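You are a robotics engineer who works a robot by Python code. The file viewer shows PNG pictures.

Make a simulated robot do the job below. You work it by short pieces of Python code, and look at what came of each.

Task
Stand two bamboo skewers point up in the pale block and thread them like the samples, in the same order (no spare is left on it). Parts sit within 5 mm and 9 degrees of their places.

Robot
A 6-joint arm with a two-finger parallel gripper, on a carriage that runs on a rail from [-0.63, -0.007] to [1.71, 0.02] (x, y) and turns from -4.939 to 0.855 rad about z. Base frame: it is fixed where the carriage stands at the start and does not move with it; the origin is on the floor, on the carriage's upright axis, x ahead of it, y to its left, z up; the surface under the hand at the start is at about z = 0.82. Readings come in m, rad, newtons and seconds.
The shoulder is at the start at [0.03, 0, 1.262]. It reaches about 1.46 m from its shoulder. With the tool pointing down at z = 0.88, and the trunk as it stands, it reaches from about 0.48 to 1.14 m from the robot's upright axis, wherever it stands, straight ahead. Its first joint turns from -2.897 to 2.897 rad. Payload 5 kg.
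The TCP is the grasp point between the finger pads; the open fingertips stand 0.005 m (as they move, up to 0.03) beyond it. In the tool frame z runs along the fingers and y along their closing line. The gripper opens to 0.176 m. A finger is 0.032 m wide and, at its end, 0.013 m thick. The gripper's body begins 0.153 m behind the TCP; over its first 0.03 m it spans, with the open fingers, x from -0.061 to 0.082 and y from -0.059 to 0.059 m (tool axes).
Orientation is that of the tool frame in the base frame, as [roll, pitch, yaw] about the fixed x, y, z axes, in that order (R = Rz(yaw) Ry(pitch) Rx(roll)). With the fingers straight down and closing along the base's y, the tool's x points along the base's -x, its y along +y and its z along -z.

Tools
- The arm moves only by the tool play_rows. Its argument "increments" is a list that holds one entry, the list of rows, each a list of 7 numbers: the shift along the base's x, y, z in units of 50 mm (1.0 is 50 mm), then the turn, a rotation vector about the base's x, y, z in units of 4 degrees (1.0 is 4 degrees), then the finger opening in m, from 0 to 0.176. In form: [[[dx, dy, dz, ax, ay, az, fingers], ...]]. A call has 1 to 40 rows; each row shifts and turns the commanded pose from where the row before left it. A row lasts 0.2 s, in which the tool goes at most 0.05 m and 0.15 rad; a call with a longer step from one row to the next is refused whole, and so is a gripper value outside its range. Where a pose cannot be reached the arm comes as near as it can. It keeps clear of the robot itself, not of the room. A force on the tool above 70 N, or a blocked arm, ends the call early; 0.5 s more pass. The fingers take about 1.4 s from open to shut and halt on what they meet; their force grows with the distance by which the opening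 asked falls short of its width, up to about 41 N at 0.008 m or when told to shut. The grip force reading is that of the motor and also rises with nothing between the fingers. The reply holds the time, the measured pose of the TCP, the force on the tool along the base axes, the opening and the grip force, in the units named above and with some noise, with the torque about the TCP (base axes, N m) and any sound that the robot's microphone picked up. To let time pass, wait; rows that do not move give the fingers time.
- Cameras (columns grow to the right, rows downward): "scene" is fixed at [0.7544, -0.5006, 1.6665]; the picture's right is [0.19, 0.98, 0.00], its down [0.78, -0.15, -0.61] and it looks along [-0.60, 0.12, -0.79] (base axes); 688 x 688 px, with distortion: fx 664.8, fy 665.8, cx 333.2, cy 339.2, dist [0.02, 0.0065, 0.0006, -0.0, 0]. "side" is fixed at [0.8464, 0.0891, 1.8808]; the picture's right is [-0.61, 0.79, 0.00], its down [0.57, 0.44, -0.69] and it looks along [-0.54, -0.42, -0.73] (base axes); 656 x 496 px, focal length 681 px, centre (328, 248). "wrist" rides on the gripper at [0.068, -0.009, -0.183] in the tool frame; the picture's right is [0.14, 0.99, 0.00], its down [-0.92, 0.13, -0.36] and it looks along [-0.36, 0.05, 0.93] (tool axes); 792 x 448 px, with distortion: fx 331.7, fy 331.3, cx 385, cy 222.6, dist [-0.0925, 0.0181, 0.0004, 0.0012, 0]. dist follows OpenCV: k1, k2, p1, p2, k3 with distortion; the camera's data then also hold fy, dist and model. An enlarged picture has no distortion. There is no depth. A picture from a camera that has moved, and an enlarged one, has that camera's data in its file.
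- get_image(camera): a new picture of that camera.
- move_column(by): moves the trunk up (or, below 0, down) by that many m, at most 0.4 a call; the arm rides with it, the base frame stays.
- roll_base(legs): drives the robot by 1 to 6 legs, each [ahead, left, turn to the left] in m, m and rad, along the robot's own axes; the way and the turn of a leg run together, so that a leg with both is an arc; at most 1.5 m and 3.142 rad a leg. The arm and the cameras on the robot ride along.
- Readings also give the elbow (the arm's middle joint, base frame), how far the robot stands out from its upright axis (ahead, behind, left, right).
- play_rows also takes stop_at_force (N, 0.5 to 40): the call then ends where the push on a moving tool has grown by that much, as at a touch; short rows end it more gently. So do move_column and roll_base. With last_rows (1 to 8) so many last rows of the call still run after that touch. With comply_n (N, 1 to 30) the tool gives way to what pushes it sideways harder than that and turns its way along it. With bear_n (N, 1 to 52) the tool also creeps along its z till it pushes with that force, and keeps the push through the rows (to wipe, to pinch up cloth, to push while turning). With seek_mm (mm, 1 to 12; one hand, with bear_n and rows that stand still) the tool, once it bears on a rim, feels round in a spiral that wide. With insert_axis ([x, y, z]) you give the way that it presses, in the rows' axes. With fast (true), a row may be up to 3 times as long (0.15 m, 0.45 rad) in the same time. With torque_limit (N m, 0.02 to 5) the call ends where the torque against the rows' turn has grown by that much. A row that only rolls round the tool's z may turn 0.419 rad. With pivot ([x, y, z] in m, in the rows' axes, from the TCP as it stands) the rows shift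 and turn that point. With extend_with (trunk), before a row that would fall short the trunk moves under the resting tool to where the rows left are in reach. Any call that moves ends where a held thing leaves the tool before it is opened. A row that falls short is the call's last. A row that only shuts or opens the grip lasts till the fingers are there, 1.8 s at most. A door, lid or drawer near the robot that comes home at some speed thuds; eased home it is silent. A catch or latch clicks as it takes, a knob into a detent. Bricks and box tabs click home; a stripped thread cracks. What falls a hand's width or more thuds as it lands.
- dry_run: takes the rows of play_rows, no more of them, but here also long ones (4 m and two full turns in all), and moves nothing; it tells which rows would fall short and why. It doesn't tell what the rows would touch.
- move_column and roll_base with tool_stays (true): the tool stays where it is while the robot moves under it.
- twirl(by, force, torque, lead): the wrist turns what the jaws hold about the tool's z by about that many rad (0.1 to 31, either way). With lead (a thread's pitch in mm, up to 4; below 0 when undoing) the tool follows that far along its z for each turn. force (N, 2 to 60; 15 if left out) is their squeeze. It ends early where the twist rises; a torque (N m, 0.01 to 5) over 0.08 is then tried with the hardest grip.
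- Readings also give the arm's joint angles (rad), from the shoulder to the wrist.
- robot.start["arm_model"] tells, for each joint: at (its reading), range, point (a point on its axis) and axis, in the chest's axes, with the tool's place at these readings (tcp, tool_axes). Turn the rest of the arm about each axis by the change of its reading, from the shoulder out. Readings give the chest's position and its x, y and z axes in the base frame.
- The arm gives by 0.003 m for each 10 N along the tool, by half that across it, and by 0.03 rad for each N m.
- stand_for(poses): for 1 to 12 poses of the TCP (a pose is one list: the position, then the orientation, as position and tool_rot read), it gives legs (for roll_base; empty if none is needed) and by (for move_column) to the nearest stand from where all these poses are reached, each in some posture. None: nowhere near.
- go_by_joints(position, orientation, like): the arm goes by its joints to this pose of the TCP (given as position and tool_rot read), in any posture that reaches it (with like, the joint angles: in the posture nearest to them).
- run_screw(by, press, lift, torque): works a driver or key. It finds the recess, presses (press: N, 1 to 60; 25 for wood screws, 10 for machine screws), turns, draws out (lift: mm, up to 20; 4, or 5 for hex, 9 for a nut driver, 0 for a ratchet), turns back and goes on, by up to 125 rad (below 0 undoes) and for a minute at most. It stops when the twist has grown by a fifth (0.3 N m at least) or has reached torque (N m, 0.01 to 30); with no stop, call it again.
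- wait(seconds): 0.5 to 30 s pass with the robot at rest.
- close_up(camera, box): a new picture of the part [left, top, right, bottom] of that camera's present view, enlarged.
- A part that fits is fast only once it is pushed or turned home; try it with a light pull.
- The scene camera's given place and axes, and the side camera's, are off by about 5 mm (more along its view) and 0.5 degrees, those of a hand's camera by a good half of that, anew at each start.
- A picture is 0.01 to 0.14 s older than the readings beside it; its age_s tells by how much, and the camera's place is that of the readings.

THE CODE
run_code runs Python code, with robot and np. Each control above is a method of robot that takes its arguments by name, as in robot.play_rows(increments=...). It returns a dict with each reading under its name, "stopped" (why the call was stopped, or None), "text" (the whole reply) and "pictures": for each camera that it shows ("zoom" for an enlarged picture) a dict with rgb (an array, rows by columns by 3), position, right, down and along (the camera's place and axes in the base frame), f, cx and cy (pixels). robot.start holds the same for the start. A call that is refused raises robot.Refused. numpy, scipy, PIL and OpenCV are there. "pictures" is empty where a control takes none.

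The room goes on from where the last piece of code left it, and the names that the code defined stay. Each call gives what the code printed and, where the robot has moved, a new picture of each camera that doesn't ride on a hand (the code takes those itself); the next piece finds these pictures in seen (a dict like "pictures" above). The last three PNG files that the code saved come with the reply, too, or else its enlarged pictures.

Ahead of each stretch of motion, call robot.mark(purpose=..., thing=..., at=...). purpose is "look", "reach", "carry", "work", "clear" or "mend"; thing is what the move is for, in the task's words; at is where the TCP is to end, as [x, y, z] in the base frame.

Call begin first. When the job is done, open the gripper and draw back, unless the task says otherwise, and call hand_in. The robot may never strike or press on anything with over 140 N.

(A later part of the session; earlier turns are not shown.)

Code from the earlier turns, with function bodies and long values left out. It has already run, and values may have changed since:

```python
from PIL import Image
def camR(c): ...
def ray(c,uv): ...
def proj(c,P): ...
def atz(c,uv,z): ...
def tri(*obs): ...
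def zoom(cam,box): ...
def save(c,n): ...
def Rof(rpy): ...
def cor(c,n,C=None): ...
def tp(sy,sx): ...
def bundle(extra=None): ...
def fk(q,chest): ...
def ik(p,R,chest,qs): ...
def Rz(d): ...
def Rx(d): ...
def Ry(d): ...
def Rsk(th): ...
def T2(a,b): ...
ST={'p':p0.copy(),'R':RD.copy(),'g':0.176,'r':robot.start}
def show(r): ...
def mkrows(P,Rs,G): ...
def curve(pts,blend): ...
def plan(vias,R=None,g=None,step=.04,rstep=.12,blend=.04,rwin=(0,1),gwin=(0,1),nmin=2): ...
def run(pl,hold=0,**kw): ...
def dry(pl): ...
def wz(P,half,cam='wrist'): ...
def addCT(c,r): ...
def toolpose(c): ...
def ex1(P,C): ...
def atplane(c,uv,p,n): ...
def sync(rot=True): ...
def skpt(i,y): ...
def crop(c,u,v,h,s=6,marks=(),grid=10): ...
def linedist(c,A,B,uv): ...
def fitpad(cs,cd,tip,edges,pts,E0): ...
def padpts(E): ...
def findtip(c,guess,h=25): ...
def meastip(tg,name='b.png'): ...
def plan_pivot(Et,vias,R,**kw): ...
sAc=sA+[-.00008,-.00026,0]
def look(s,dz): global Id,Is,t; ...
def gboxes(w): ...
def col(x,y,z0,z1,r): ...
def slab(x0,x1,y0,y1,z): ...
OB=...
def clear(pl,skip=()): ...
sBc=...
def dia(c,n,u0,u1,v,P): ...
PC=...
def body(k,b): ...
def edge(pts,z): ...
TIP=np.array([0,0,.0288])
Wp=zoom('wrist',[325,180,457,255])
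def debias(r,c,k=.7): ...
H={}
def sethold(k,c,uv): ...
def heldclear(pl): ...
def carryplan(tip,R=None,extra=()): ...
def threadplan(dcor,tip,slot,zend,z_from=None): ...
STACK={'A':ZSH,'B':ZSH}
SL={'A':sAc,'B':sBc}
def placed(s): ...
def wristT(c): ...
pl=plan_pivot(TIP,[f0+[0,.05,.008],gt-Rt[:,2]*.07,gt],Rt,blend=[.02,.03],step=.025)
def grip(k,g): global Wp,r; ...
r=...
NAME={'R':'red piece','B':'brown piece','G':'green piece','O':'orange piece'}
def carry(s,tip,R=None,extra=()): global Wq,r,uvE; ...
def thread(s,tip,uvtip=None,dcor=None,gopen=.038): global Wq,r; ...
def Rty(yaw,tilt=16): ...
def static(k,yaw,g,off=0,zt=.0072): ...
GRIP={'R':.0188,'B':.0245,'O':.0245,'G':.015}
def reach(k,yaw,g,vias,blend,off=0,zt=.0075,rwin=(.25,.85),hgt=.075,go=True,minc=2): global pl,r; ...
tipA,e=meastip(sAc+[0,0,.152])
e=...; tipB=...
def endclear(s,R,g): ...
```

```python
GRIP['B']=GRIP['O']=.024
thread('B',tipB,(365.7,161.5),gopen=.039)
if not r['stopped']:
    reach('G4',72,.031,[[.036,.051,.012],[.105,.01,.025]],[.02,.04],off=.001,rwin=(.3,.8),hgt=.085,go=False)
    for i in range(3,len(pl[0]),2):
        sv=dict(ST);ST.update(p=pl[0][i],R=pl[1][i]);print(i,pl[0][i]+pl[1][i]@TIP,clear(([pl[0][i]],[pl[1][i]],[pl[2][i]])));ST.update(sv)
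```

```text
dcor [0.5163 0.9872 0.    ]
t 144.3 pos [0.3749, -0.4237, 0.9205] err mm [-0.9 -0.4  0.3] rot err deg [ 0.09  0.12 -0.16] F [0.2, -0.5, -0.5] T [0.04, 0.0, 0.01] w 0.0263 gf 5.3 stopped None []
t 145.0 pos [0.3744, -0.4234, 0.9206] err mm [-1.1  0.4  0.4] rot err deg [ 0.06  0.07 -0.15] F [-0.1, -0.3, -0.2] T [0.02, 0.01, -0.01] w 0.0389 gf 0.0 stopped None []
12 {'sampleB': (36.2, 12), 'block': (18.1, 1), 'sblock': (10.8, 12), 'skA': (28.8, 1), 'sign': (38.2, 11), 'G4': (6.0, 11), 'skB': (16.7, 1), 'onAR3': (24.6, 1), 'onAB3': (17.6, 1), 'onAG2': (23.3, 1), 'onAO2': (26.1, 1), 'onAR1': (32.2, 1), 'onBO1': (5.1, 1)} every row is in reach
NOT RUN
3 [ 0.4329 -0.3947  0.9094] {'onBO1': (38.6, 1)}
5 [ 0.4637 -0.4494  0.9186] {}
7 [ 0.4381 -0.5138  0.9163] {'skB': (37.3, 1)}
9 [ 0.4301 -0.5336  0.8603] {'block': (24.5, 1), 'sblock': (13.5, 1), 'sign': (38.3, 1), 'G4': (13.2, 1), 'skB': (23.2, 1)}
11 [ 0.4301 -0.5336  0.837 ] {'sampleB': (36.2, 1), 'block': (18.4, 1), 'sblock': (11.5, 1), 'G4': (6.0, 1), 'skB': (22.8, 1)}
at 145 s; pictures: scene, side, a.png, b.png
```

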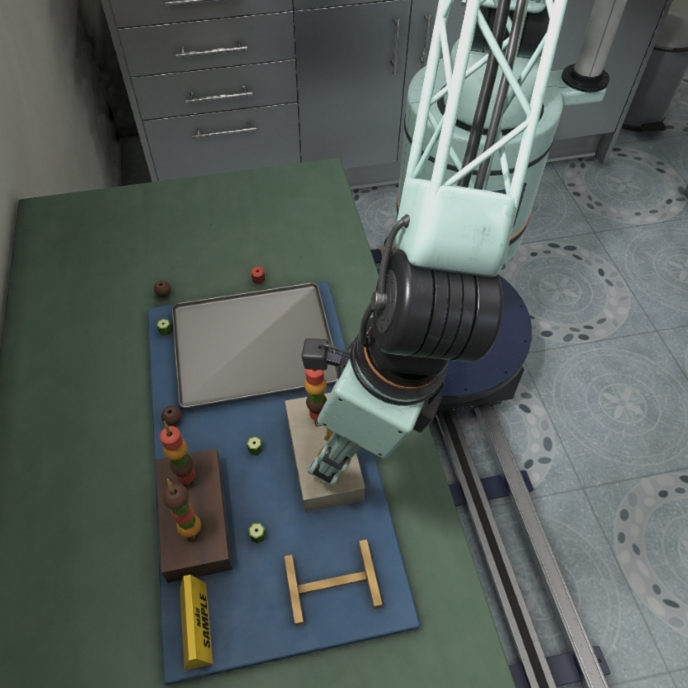

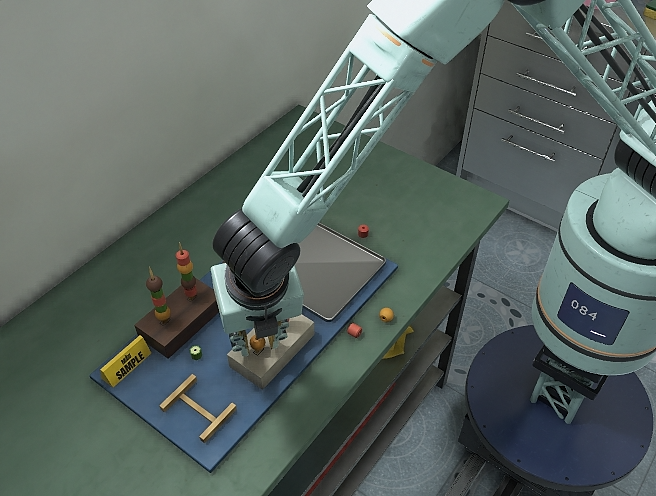

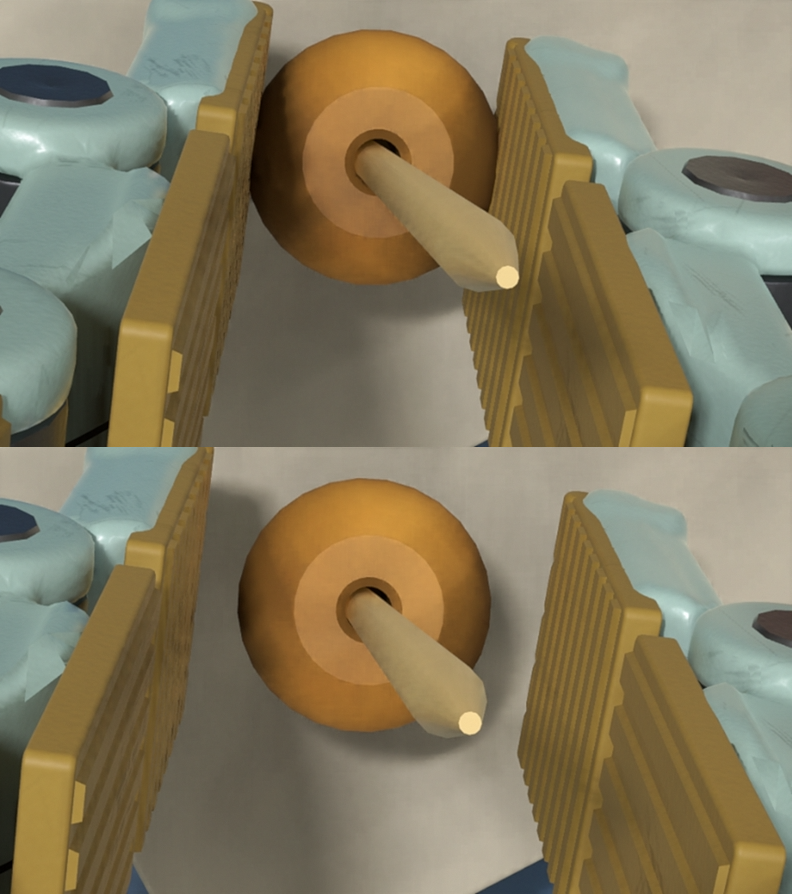

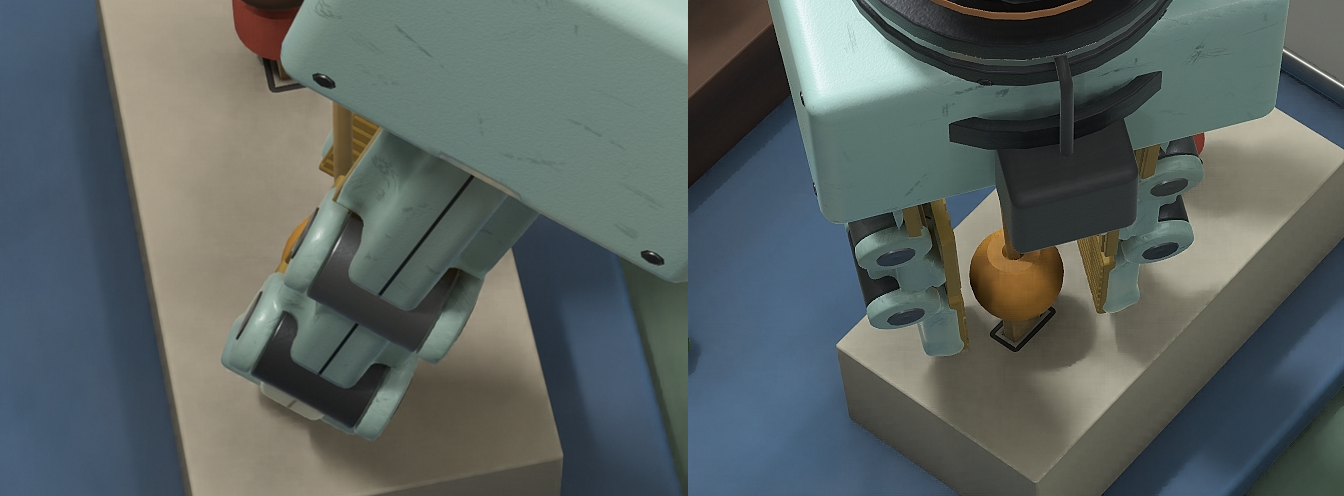

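```python
OB['rack']=np.vstack([slab(.464,.546,-.505,-.494,.844),slab(.463,.545,-.411,-.40,.844)])
def reach(k,yaw,g,vias,blend,off=0,zt=.0075,rwin=(.25,.85),hgt=.075,go=True,minc=2,step=.035):
    global r,pl
    R=Rty(yaw);xh=R[:,0].copy();xh[2]=0;xh/=np.linalg.norm(xh)
    gt=PC[k]+[0,0,zt]-xh*off;f0=ST['p']+ST['R']@TIP
    pl=plan_pivot(TIP,[f0+v for v in vias]+[gt+[0,0,hgt],gt],R,g=g,blend=list(blend)+[min(.06,hgt*.55)],step=step,rstep=.13,rwin=rwin,gwin=(.3,1))
    cl=clear(pl);dr=dry(pl);print(len(pl[0]),cl,dr)
    if not go or min(v[0] for v in cl.values())<minc or 'every row' not in dr: print('NOT RUN');return False
    robot.mark(purpose='reach',thing=NAME[k[0]],at=[float(x) for x in pl[0][-1]])
    r=run(pl);grip(k,GRIP[k[0]]);return True
ST['p'][0]-=.0006
reach('G4',72,.031,[[.036,.051,.012],[.105,.01,.025]],[.02,.04],off=.001,rwin=(.3,.8),hgt=.085,step=.024)
```

```text
17 {'sampleB': (36.2, 17), 'block': (18.0, 1), 'sblock': (10.8, 16), 'skA': (27.7, 1), 'sign': (38.2, 15), 'G4': (6.0, 16), 'skB': (16.2, 1), 'onAR3': (23.6, 1), 'onAB3': (16.4, 1), 'onAG2': (22.2, 1), 'onAO2': (25.1, 1), 'onAR1': (31.1, 1), 'onBO1': (4.6, 1), 'rack': (14.7, 17)} every row is in reach
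t 148.7 pos [0.4307, -0.5261, 0.8654] err mm [-1.8 -0.1  0.7] rot err deg [-0.36 -0.04 -0.1 ] F [0.4, 0.2, 0.4] T [0.0, -0.02, 0.01] w 0.0311 gf 0.1 stopped None []
t 149.5 pos [0.4308, -0.5258, 0.8651] err mm [-1.7  0.2  0.4] rot err deg [-0.36 -0.04 -0.1 ] F [0.4, -0.1, -0.3] T [0.0, -0.01, -0.02] w 0.0189 gf 13.3 stopped None []
wrist pose err [-2.0725 -0.7763  0.1555]
expected [368.5932 159.8178]
at 150 s; pictures: scene, side, a.png, c.png
```

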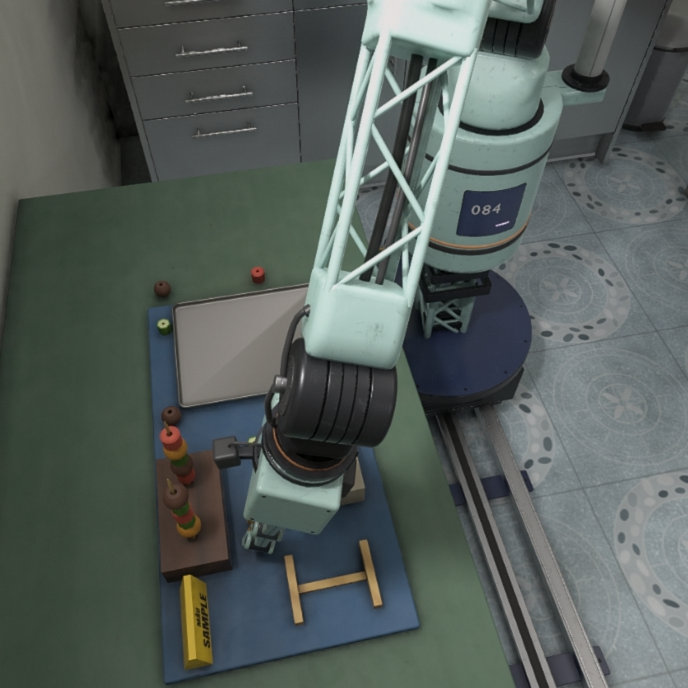

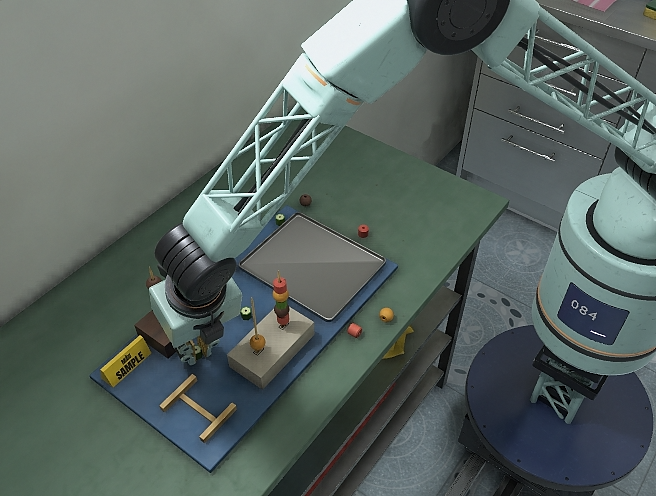

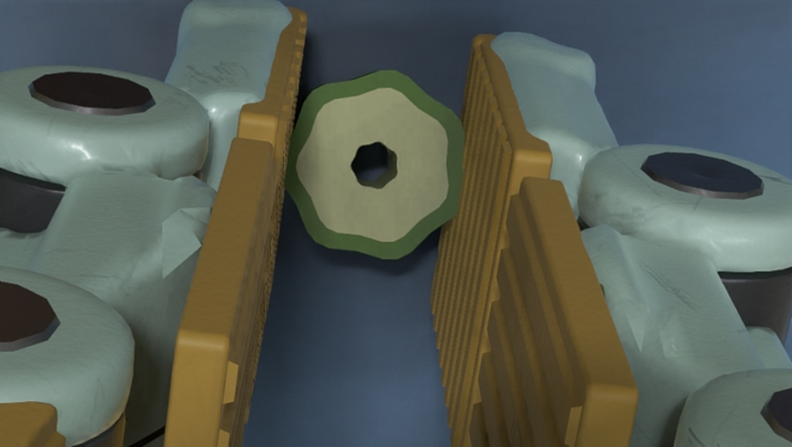

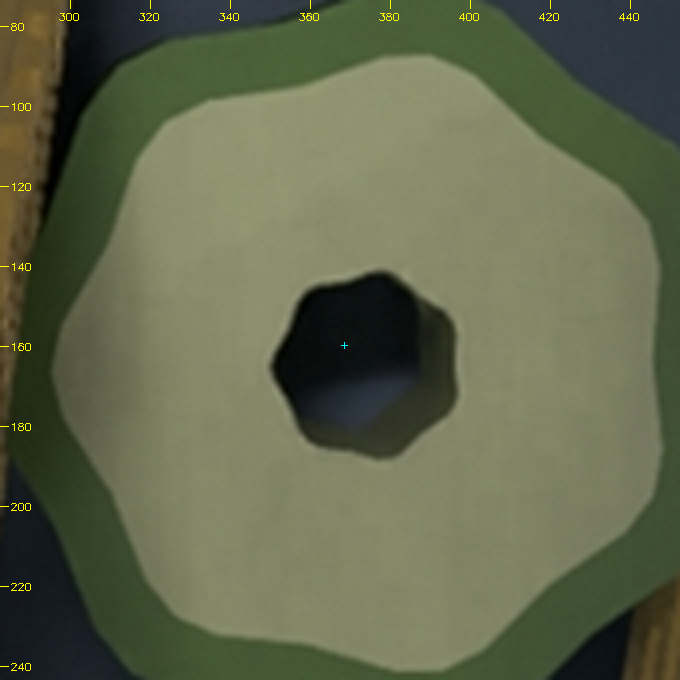

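```python
def sidetip(s):
    tg=SL[s]+[0,0,.1523];Td=wz(tg,42,'side');b=findtip(Td,proj(cor(Td,'d'),tg),18);save(crop(Td,*b,30,5,[b]),'b.png');return atz(cor(Td,'d'),b,tg[2])
tipB=sidetip('B');print((tipB-sBc)*1e3)
sethold('G4',Wp,(374.7,164.7))
Rn=Rz(-42)@ST['R'];pl=carryplan(tipB,Rn);cl=clear(pl);print(cl,heldclear(pl))
if min(v[0] for v in cl.values())>9 and np.linalg.norm((tipB-sBc)[:2])<.005: carry('B',tipB,Rn)
```

```text
[  0.3309  -0.1871 152.3   ]
held G4 top in tool [ 2.8638 -0.3011 18.8996] moved [-0.5519  0.6248  0.    ]
{'sampleB': (38.0, 1), 'block': (21.3, 1), 'sblock': (13.1, 1), 'skB': (12.7, 14), 'rack': (16.4, 1)} {'skB': (3.8, 14)}
14 {'sampleB': (38.0, 1), 'block': (21.3, 1), 'sblock': (13.1, 1), 'skB': (12.7, 14), 'rack': (16.4, 1)} {'skB': (3.8, 14)} every row is in reach
t 152.7 pos [0.3778, -0.426, 1.0647] err mm [-0.   1.1  1.1] rot err deg [ 0.06 -0.03  0.03] F [0.1, -0.1, 0.4] T [0.03, -0.03, -0.02] w 0.0189 gf 13.6 stopped None []
wrist pose err [0.606  0.4144 0.5138]
tip if aligned [365.7231 155.8326] hole foot [367.8813 157.8765]
at 153 s; pictures: scene, side, b.png, a.png, c.png
```

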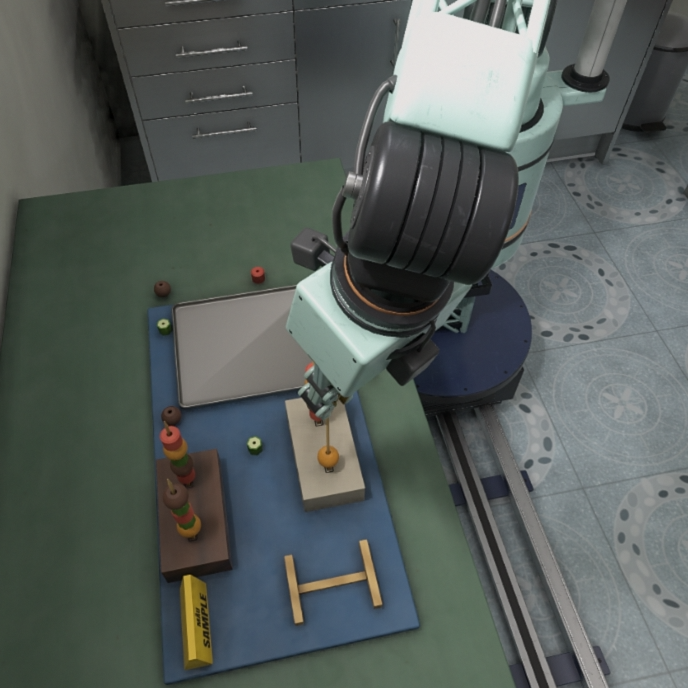

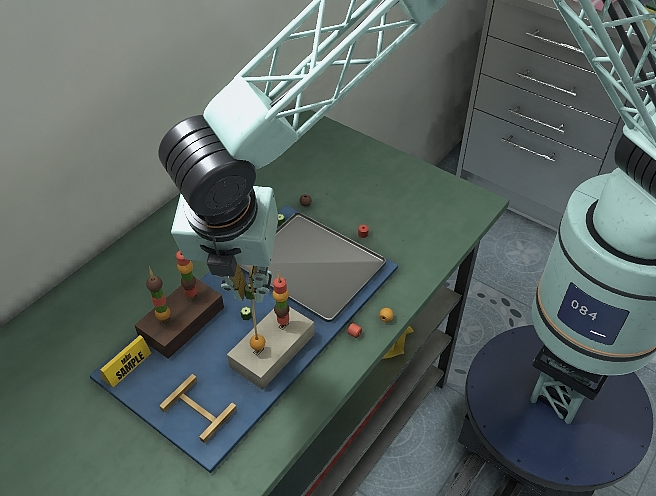

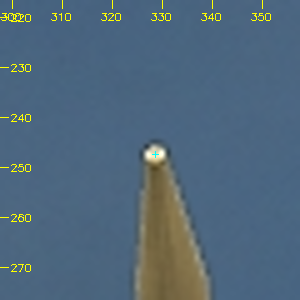

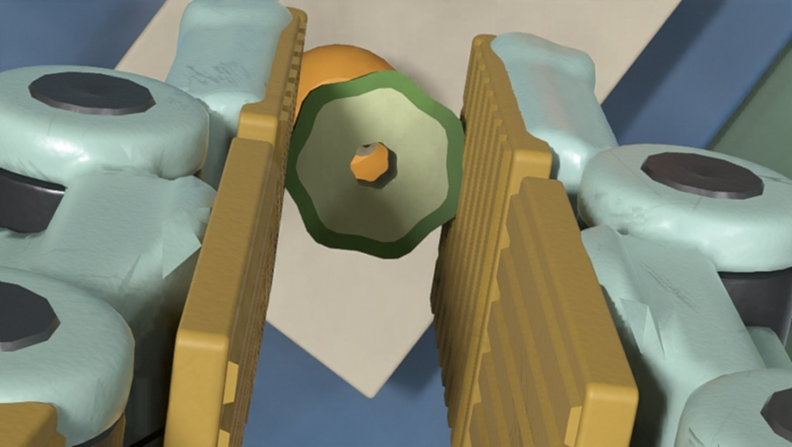

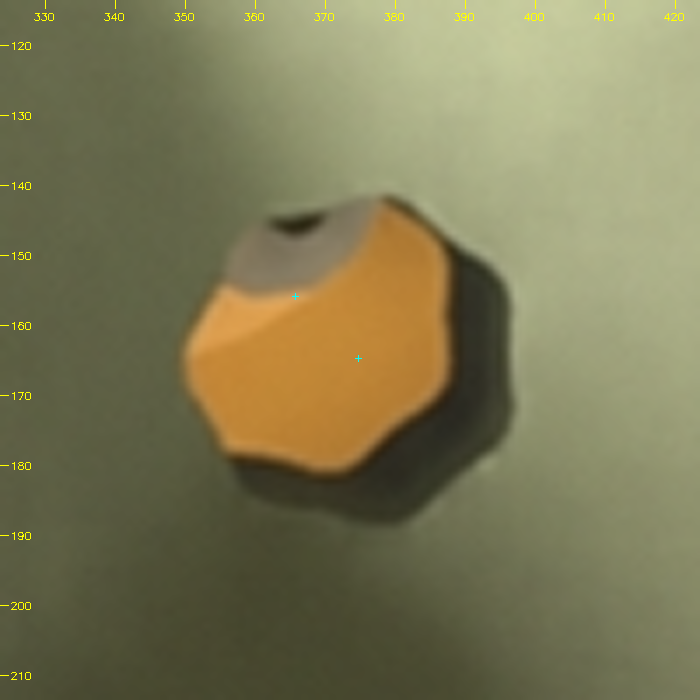

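```python
ST['p'][2]+=.0005
thread('B',tipB,(365.8,143.3),gopen=.034)
if not r['stopped']:
    prev=np.array(Image.open('a.png'))
    if reach('R2',2,.034,[[.004,.002,.155],[-.15,-.02,.145]],[.035,.06],zt=.008,rwin=(.3,.8),hgt=.10,minc=4):
        tipB,e=meastip(sBc+[0,0,.152]);print((tipB-sBc)*1e3,e)
        save(np.vstack([prev,Wp['rgb']]),'a.png')
```

```text
dcor [-1.1739 -0.9097 -0.    ]
t 158.6 pos [0.3773, -0.4269, 0.9433] err mm [ 0.9  1.  -1. ] rot err deg [ 0.06 -0.03  0.15] F [1.1, 0.1, -0.7] T [0.03, -0.02, -0.01] w 0.0189 gf 13.9 stopped None []
t 159.4 pos [0.3773, -0.4269, 0.9433] err mm [ 0.3  0.5 -1. ] rot err deg [ 0.06 -0.03  0.15] F [-0.2, 0.3, -0.4] T [0.01, 0.01, -0.02] w 0.0339 gf 0.0 stopped None []
22 {'skA': (39.3, 8), 'R2': (5.5, 21), 'skB': (14.3, 1), 'matedge': (16.7, 22), 'tray': (17.5, 22), 'onAR3': (36.8, 1), 'onAB3': (30.6, 1), 'onAG2': (35.0, 1), 'onAO2': (31.5, 3), 'onAR1': (34.4, 3), 'onBO1': (13.3, 1), 'onBG4': (7.4, 1)} every row is in reach
t 164.4 pos [-0.0091, -0.4797, 0.8532] err mm [ 1.5 -0.8 -0.3] rot err deg [ 0.15 -0.12  0.14] F [-0.3, 1.1, 0.5] T [-0.01, -0.03, 0.0] w 0.0339 gf 0.0 stopped None []
t 164.9 pos [-0.0087, -0.4798, 0.8533] err mm [ 1.9 -0.9 -0.2] rot err deg [ 0.15 -0.12  0.14] F [-0.4, 0.5, 0.2] T [0.0, 0.01, 0.0] w 0.0223 gf 11.0 stopped None []
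wrist pose err [ 1.0437 -0.4394 -1.4436]
expected [385.0173 159.5547]
[  0.075   -0.7627 152.2869] [0.11, 0.11]
at 165 s; pictures: scene, side, c.png, b.png, a.png
```

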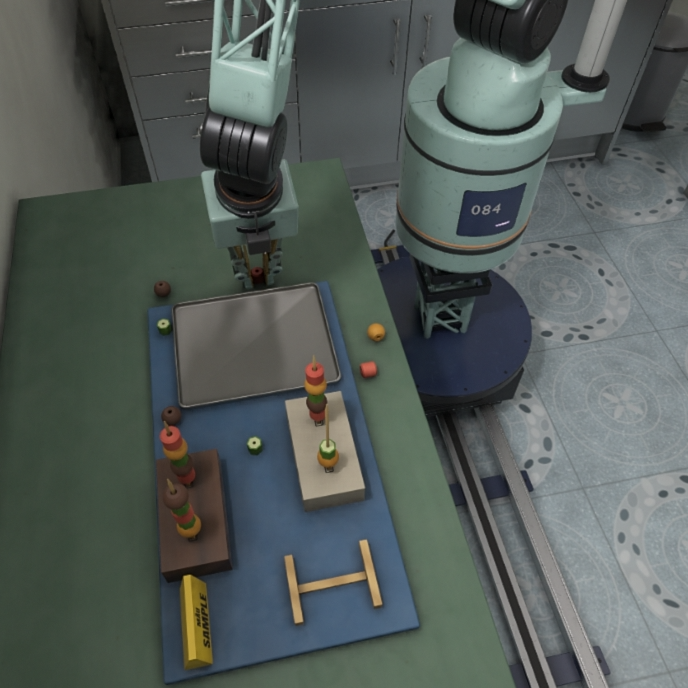

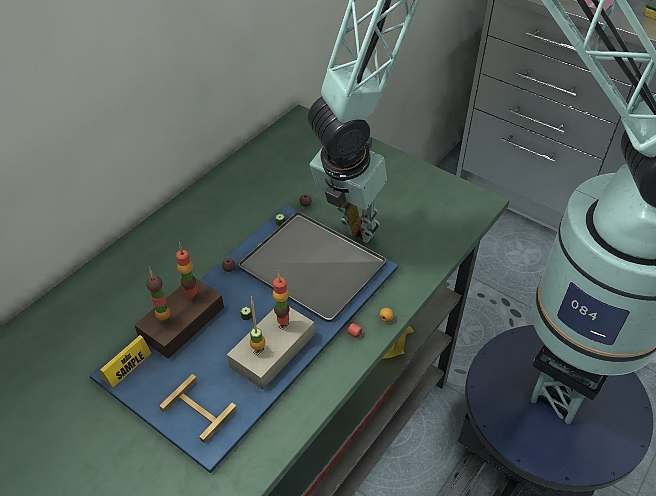

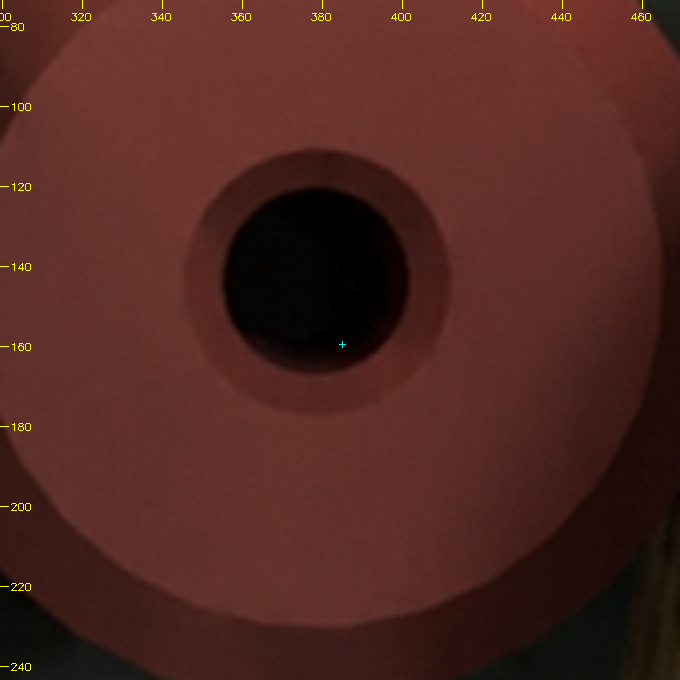

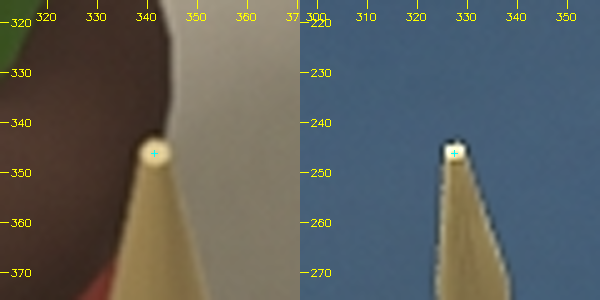

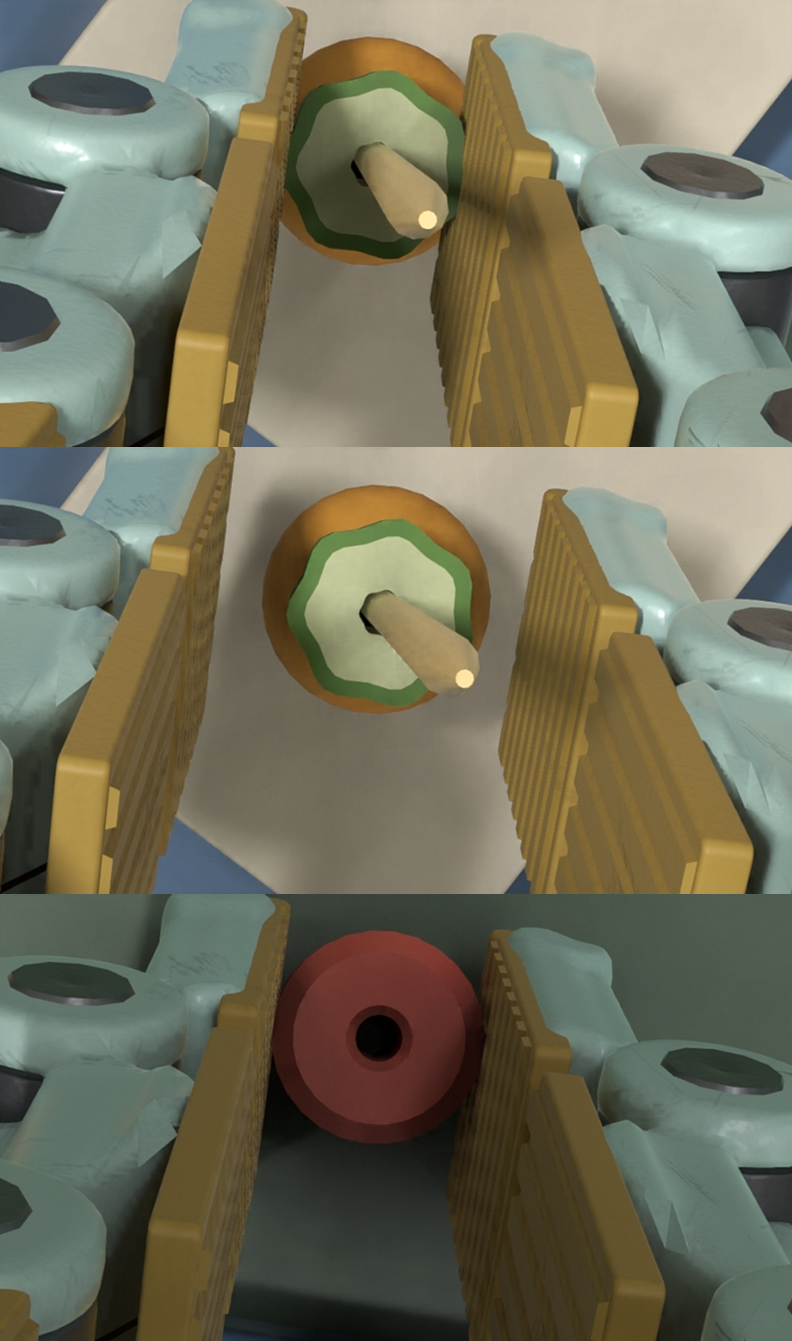

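```python
sethold('R2',Wp,(379,143.8));carry('B',tipB,extra=[np.array([.22,-.45,1.07])])
```

```text
held R2 top in tool [ 6.3429 -0.3911 15.5279] moved [-1.5044 -0.9122  0.    ]
19 {'skB': (14.0, 19), 'matedge': (17.4, 1), 'tray': (17.2, 1)} {'skB': (3.8, 19)} every row is in reach
t 169.0 pos [0.3799, -0.4316, 1.0653] err mm [-1.3 -0.4  1.8] rot err deg [0.07 0.03 0.06] F [0.4, -0.4, -0.7] T [-0.03, -0.03, 0.0] w 0.0223 gf 15.4 stopped None []
wrist pose err [-1.7042 -1.0601  1.5549]
tip if aligned [367.3412 134.9528] hole foot [369.6401 136.7014]
at 169 s; pictures: scene, side, a.png, c.png
```

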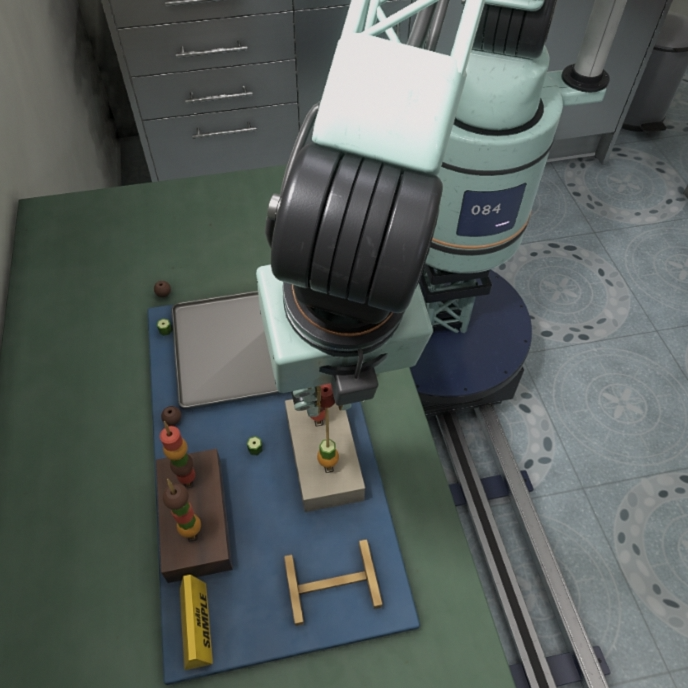

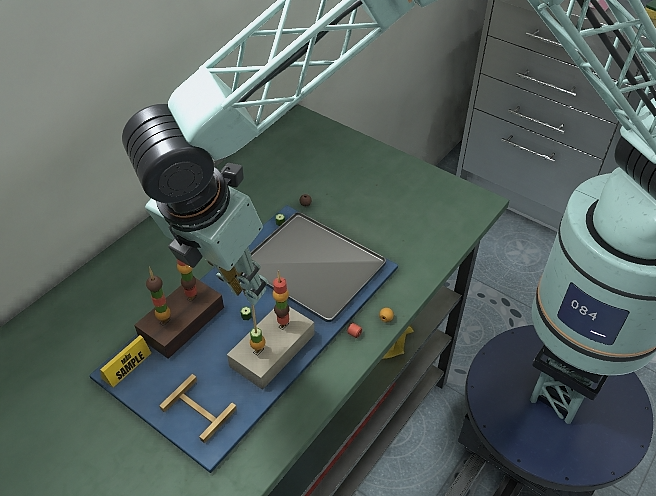

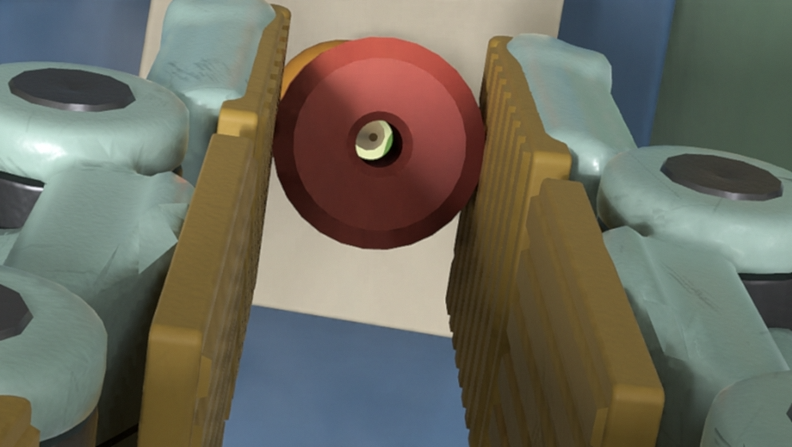

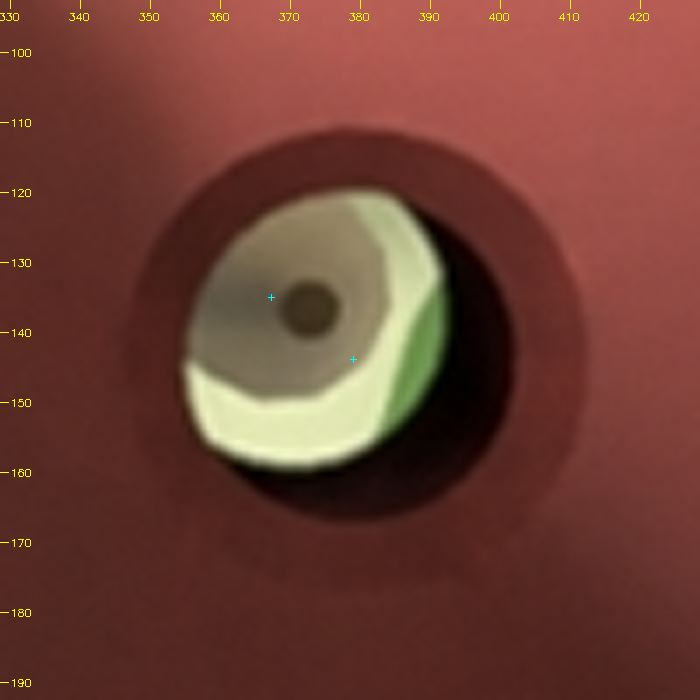

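```python
ST['p'][2]+=.0007
thread('B',tipB,(372.7,137),gopen=.034)
if not r['stopped']:
    for yaw in(-4,0,4): print(yaw,static('G3',yaw,.029))
    reach('G3',1,.029,[[.055,.002,.008],[.035,-.091,.0]],[.02,.035],zt=.008,rwin=(.3,.8),hgt=.08,minc=4,go=False,step=.024)
    for i in range(2,len(pl[0]),2):
        sv=dict(ST);ST.update(p=pl[0][i],R=pl[1][i]);print(i,pl[0][i]+pl[1][i]@TIP,clear(([pl[0][i]],[pl[1][i]],[pl[2][i]])));ST.update(sv)
```

```text
dcor [0.126  0.6683 0.    ]
t 174.2 pos [0.3813, -0.4318, 0.9615] err mm [ 0.  -1.8 -0.6] rot err deg [0.07 0.03 0.06] F [0.4, 0.1, -0.2] T [-0.02, 0.01, 0.0] w 0.0223 gf 15.6 stopped None []
t 174.7 pos [0.3814, -0.4318, 0.9619] err mm [ 0.2 -1.6 -0.2] rot err deg [ 0.07 -0.03  0.06] F [0.5, -0.2, -0.1] T [0.02, 0.0, -0.05] w 0.0336 gf 0.2 stopped None []
-4 [(3.7, 'sblock'), (7.9, 'sampleB'), (8.9, 'block')]
0 [(5.6, 'sblock'), (9.2, 'block'), (15.4, 'sampleB')]
4 [(6.2, 'sblock'), (7.1, 'block'), (21.8, 'skB')]
16 {'sampleA': (21.2, 16), 'sampleB': (17.8, 16), 'block': (8.7, 16), 'sblock': (5.8, 16), 'skA': (27.1, 16), 'G3': (5.0, 15), 'skB': (13.9, 1), 'onAR3': (38.1, 16), 'onAB3': (35.5, 16), 'onAG2': (37.6, 14), 'onAO2': (29.3, 16), 'onAR1': (30.0, 16), 'onBO1': (27.5, 1), 'onBG4': (11.5, 1), 'onBR2': (4.9, 1)} every row is in reach
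NOT RUN
2 [ 0.4076 -0.4293  0.9394] {'skB': (24.5, 1), 'onBG4': (25.3, 1), 'onBR2': (16.0, 1)}
4 [ 0.4209 -0.4629  0.9394] {'skB': (30.4, 1), 'onBG4': (29.7, 1), 'onBR2': (21.6, 1)}
6 [ 0.4076 -0.5067  0.935 ] {'skB': (38.2, 1), 'onBR2': (33.5, 1)}
8 [ 0.3667 -0.5222  0.9275] {'sampleA': (33.7, 1), 'sampleB': (39.3, 1), 'onBR2': (37.8, 1)}
10 [ 0.3232 -0.5228  0.9137] {'sampleA': (34.3, 1), 'skB': (35.9, 1), 'onAO2': (36.9, 1)}
12 [ 0.3067 -0.523   0.8722] {'sampleA': (23.5, 1), 'sampleB': (27.3, 1), 'block': (21.4, 1), 'sblock': (18.8, 1), 'skA': (38.9, 1), 'G3': (23.0, 1), 'skB': (31.5, 1), 'onAR3': (38.1, 1), 'onAB3': (35.6, 1), 'onAO2': (33.8, 1), 'onAR1': (33.1, 1), 'onBR2': (39.0, 1)}
14 [ 0.3067 -0.523   0.8414] {'sampleA': (21.2, 1), 'sampleB': (19.4, 1), 'block': (8.7, 1), 'sblock': (5.8, 1), 'skA': (28.0, 1), 'G3': (5.0, 1), 'skB': (25.4, 1), 'onAR3': (38.1, 1), 'onAB3': (35.7, 1), 'onAG2': (37.7, 1), 'onAO2': (30.6, 1), 'onAR1': (30.0, 1), 'onBG4': (39.6, 1), 'onBR2': (30.0, 1)}
at 175 s; pictures: scene, side, a.png, b.png
```

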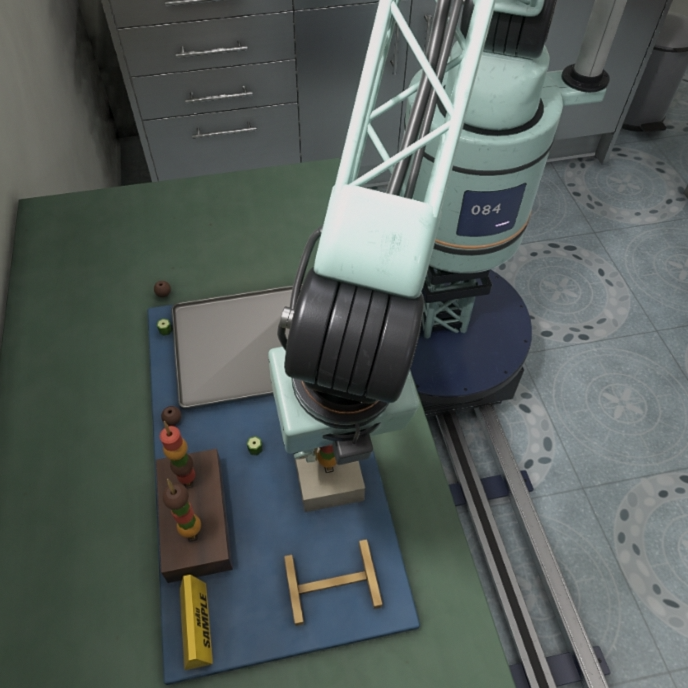

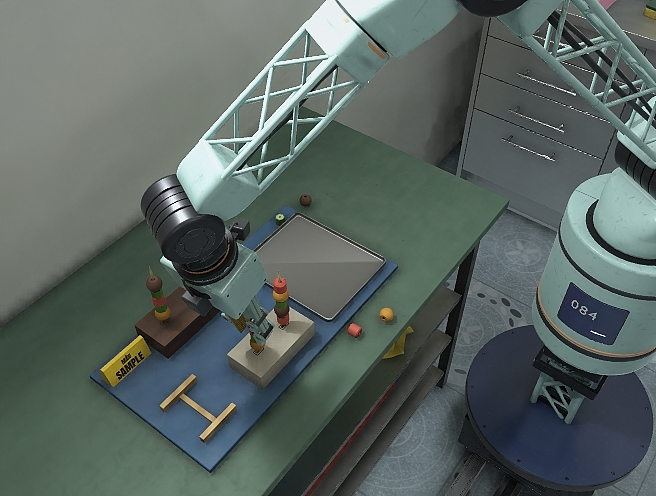

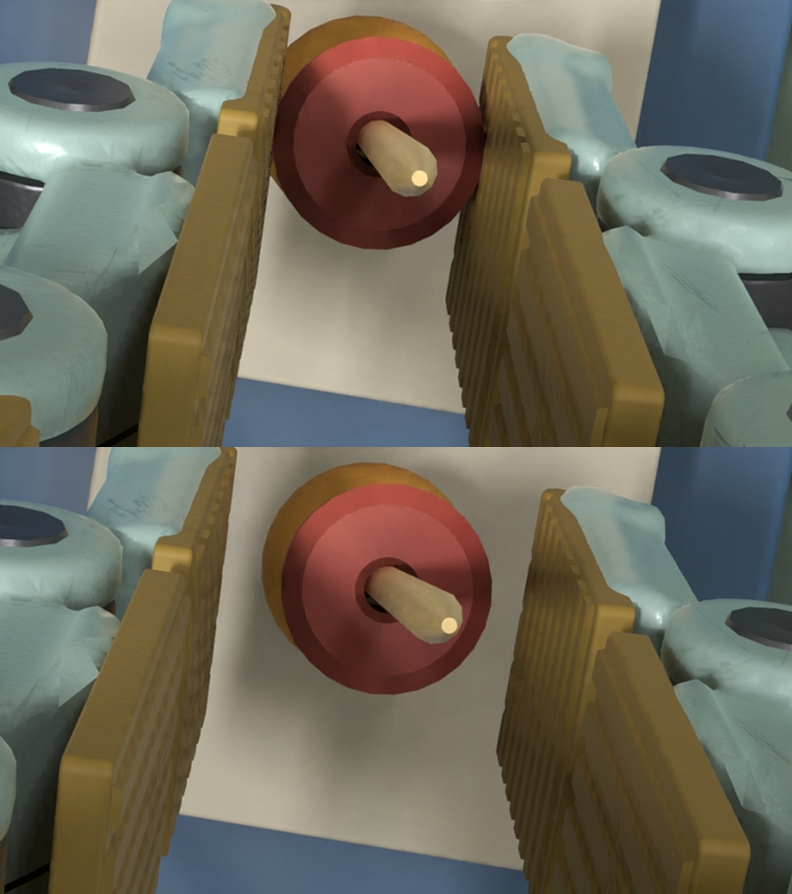

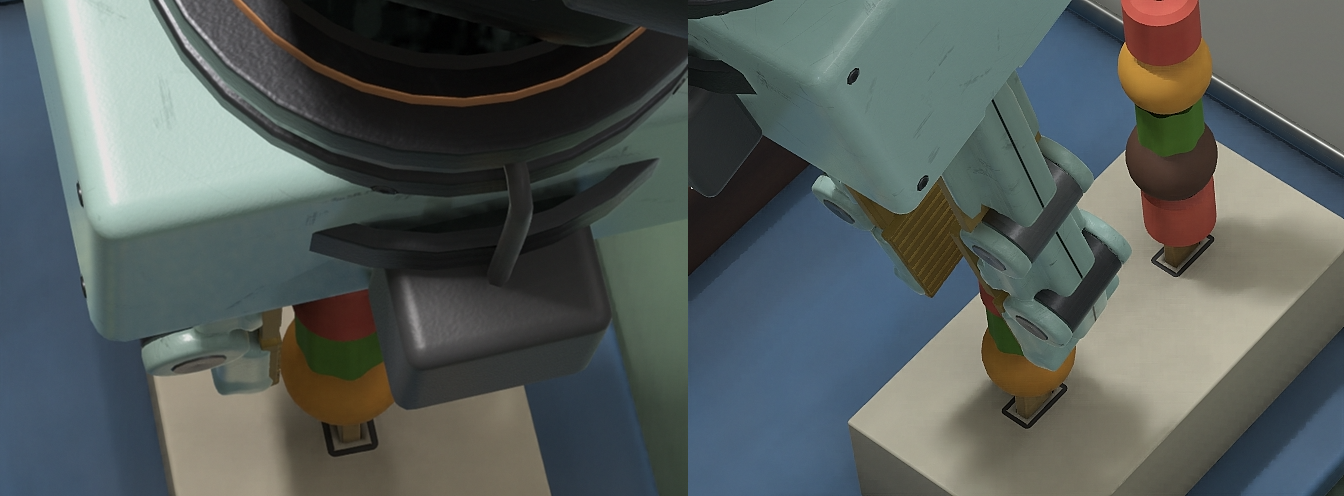

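```python
ST['p'][1]-=.0011
reach('G3',1.5,.029,[[.055,.002,.008],[.035,-.091,.0]],[.02,.035],zt=.008,rwin=(.3,.8),hgt=.08,minc=3.5,step=.024)
tipB=sidetip('B');print((tipB-sBc)*1e3)
```

```text
16 {'sampleA': (21.6, 14), 'sampleB': (18.8, 16), 'block': (8.4, 15), 'sblock': (5.9, 16), 'skA': (27.1, 16), 'G3': (5.0, 15), 'skB': (13.9, 2), 'onAR3': (38.1, 16), 'onAB3': (35.4, 16), 'onAG2': (37.5, 14), 'onAO2': (28.9, 16), 'onAR1': (29.6, 14), 'onBO1': (27.6, 1), 'onBG4': (11.7, 1), 'onBR2': (4.9, 2)} every row is in reach
t 178.2 pos [0.3124, -0.5219, 0.8645] err mm [-2.2  0.8 -0.7] rot err deg [-0.02  0.04  0.23] F [0.8, 0.2, 3.0] T [-0.04, -0.04, 0.0] w 0.0289 gf 0.0 stopped None []
wrist pose err [-3.0023  1.0727 -1.4898]
expected [370.3046 179.9978]
[  3.3776   3.8549 152.3   ]
at 178 s; pictures: scene, side, a.png, c.png, b.png
```

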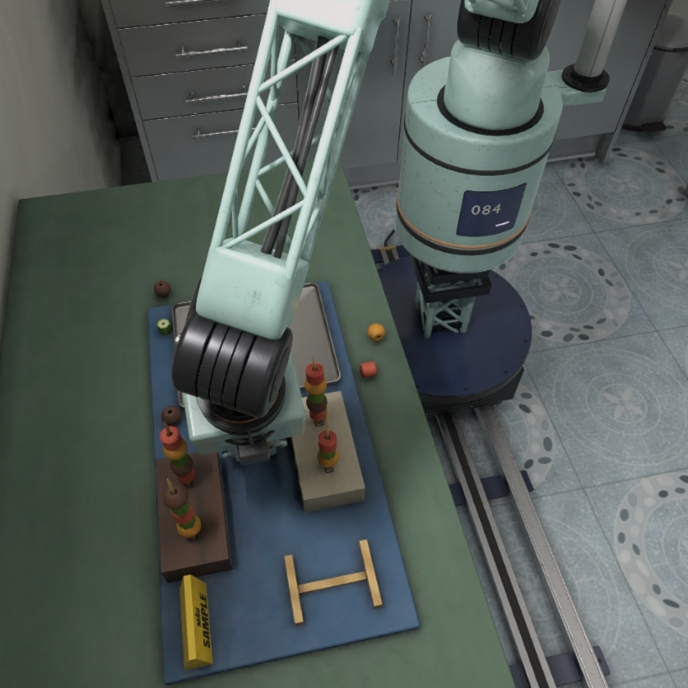

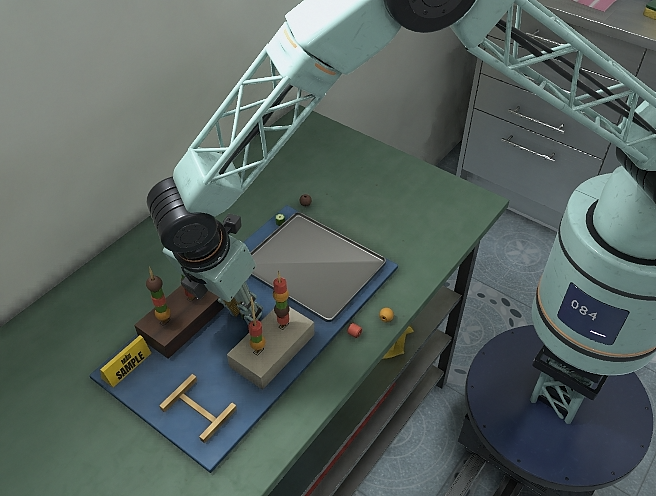

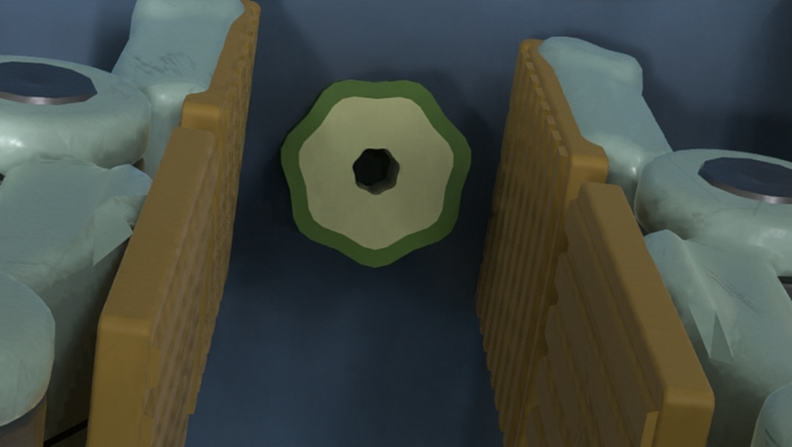

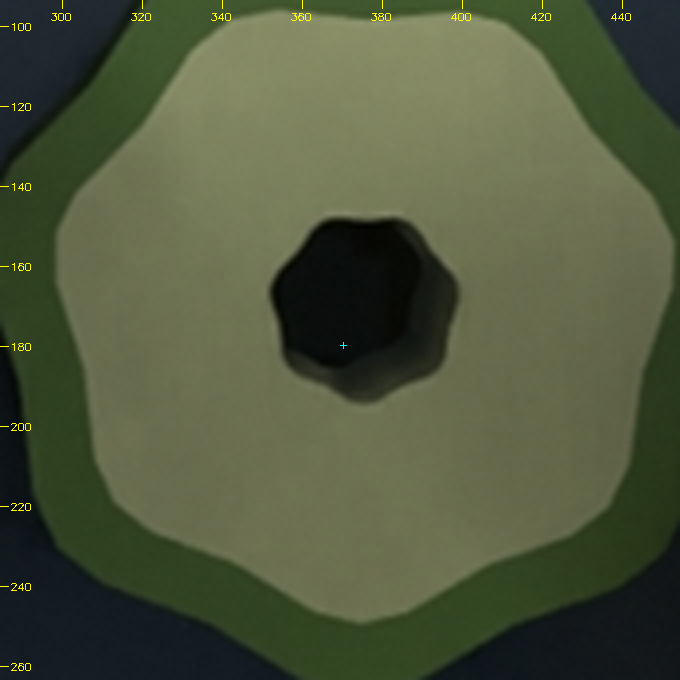

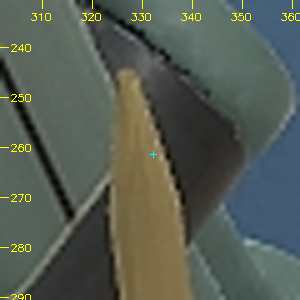

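```python
pn=ST['p']+[0,0,.001]
r=run(([pn,pn],[ST['R']]*2,[.015,.015]))
Wp=zoom('wrist',[325,180,457,255]);addCT(Wp,r);save(Wp,'a.png');print((toolpose(Wp)[0]-ST['p'])*1e3);debias(r,Wp,.4)
save(crop(Wp,375,170,85,4,grid=20),'c.png')
tg=sBc+[0,0,.1523];Td=wz(tg,42,'side');Ts=wz(tg,58,'scene');tipB=atz(cor(Td,'d'),(327,246.3),tg[2]);print((tipB-sBc)*1e3)
a=proj(cor(Ts,'s'),tipB);save(np.hstack([crop(Ts,*a,30,5,[a]),crop(Td,327,246,30,5,[(327,246.3)])]),'b.png')
```

```text
t 179.0 pos [0.3124, -0.5219, 0.8645] err mm [-0.7  0.2 -1. ] rot err deg [ 0.09 -0.1   0.03] F [0.3, 0.0, -0.4] T [-0.01, 0.0, 0.01] w 0.0185 gf 13.7 stopped None []
[-1.4776  0.5043 -1.6957]
[  0.3288  -0.7724 152.3   ]
at 179 s; pictures: scene, side, a.png, c.png, b.png
```

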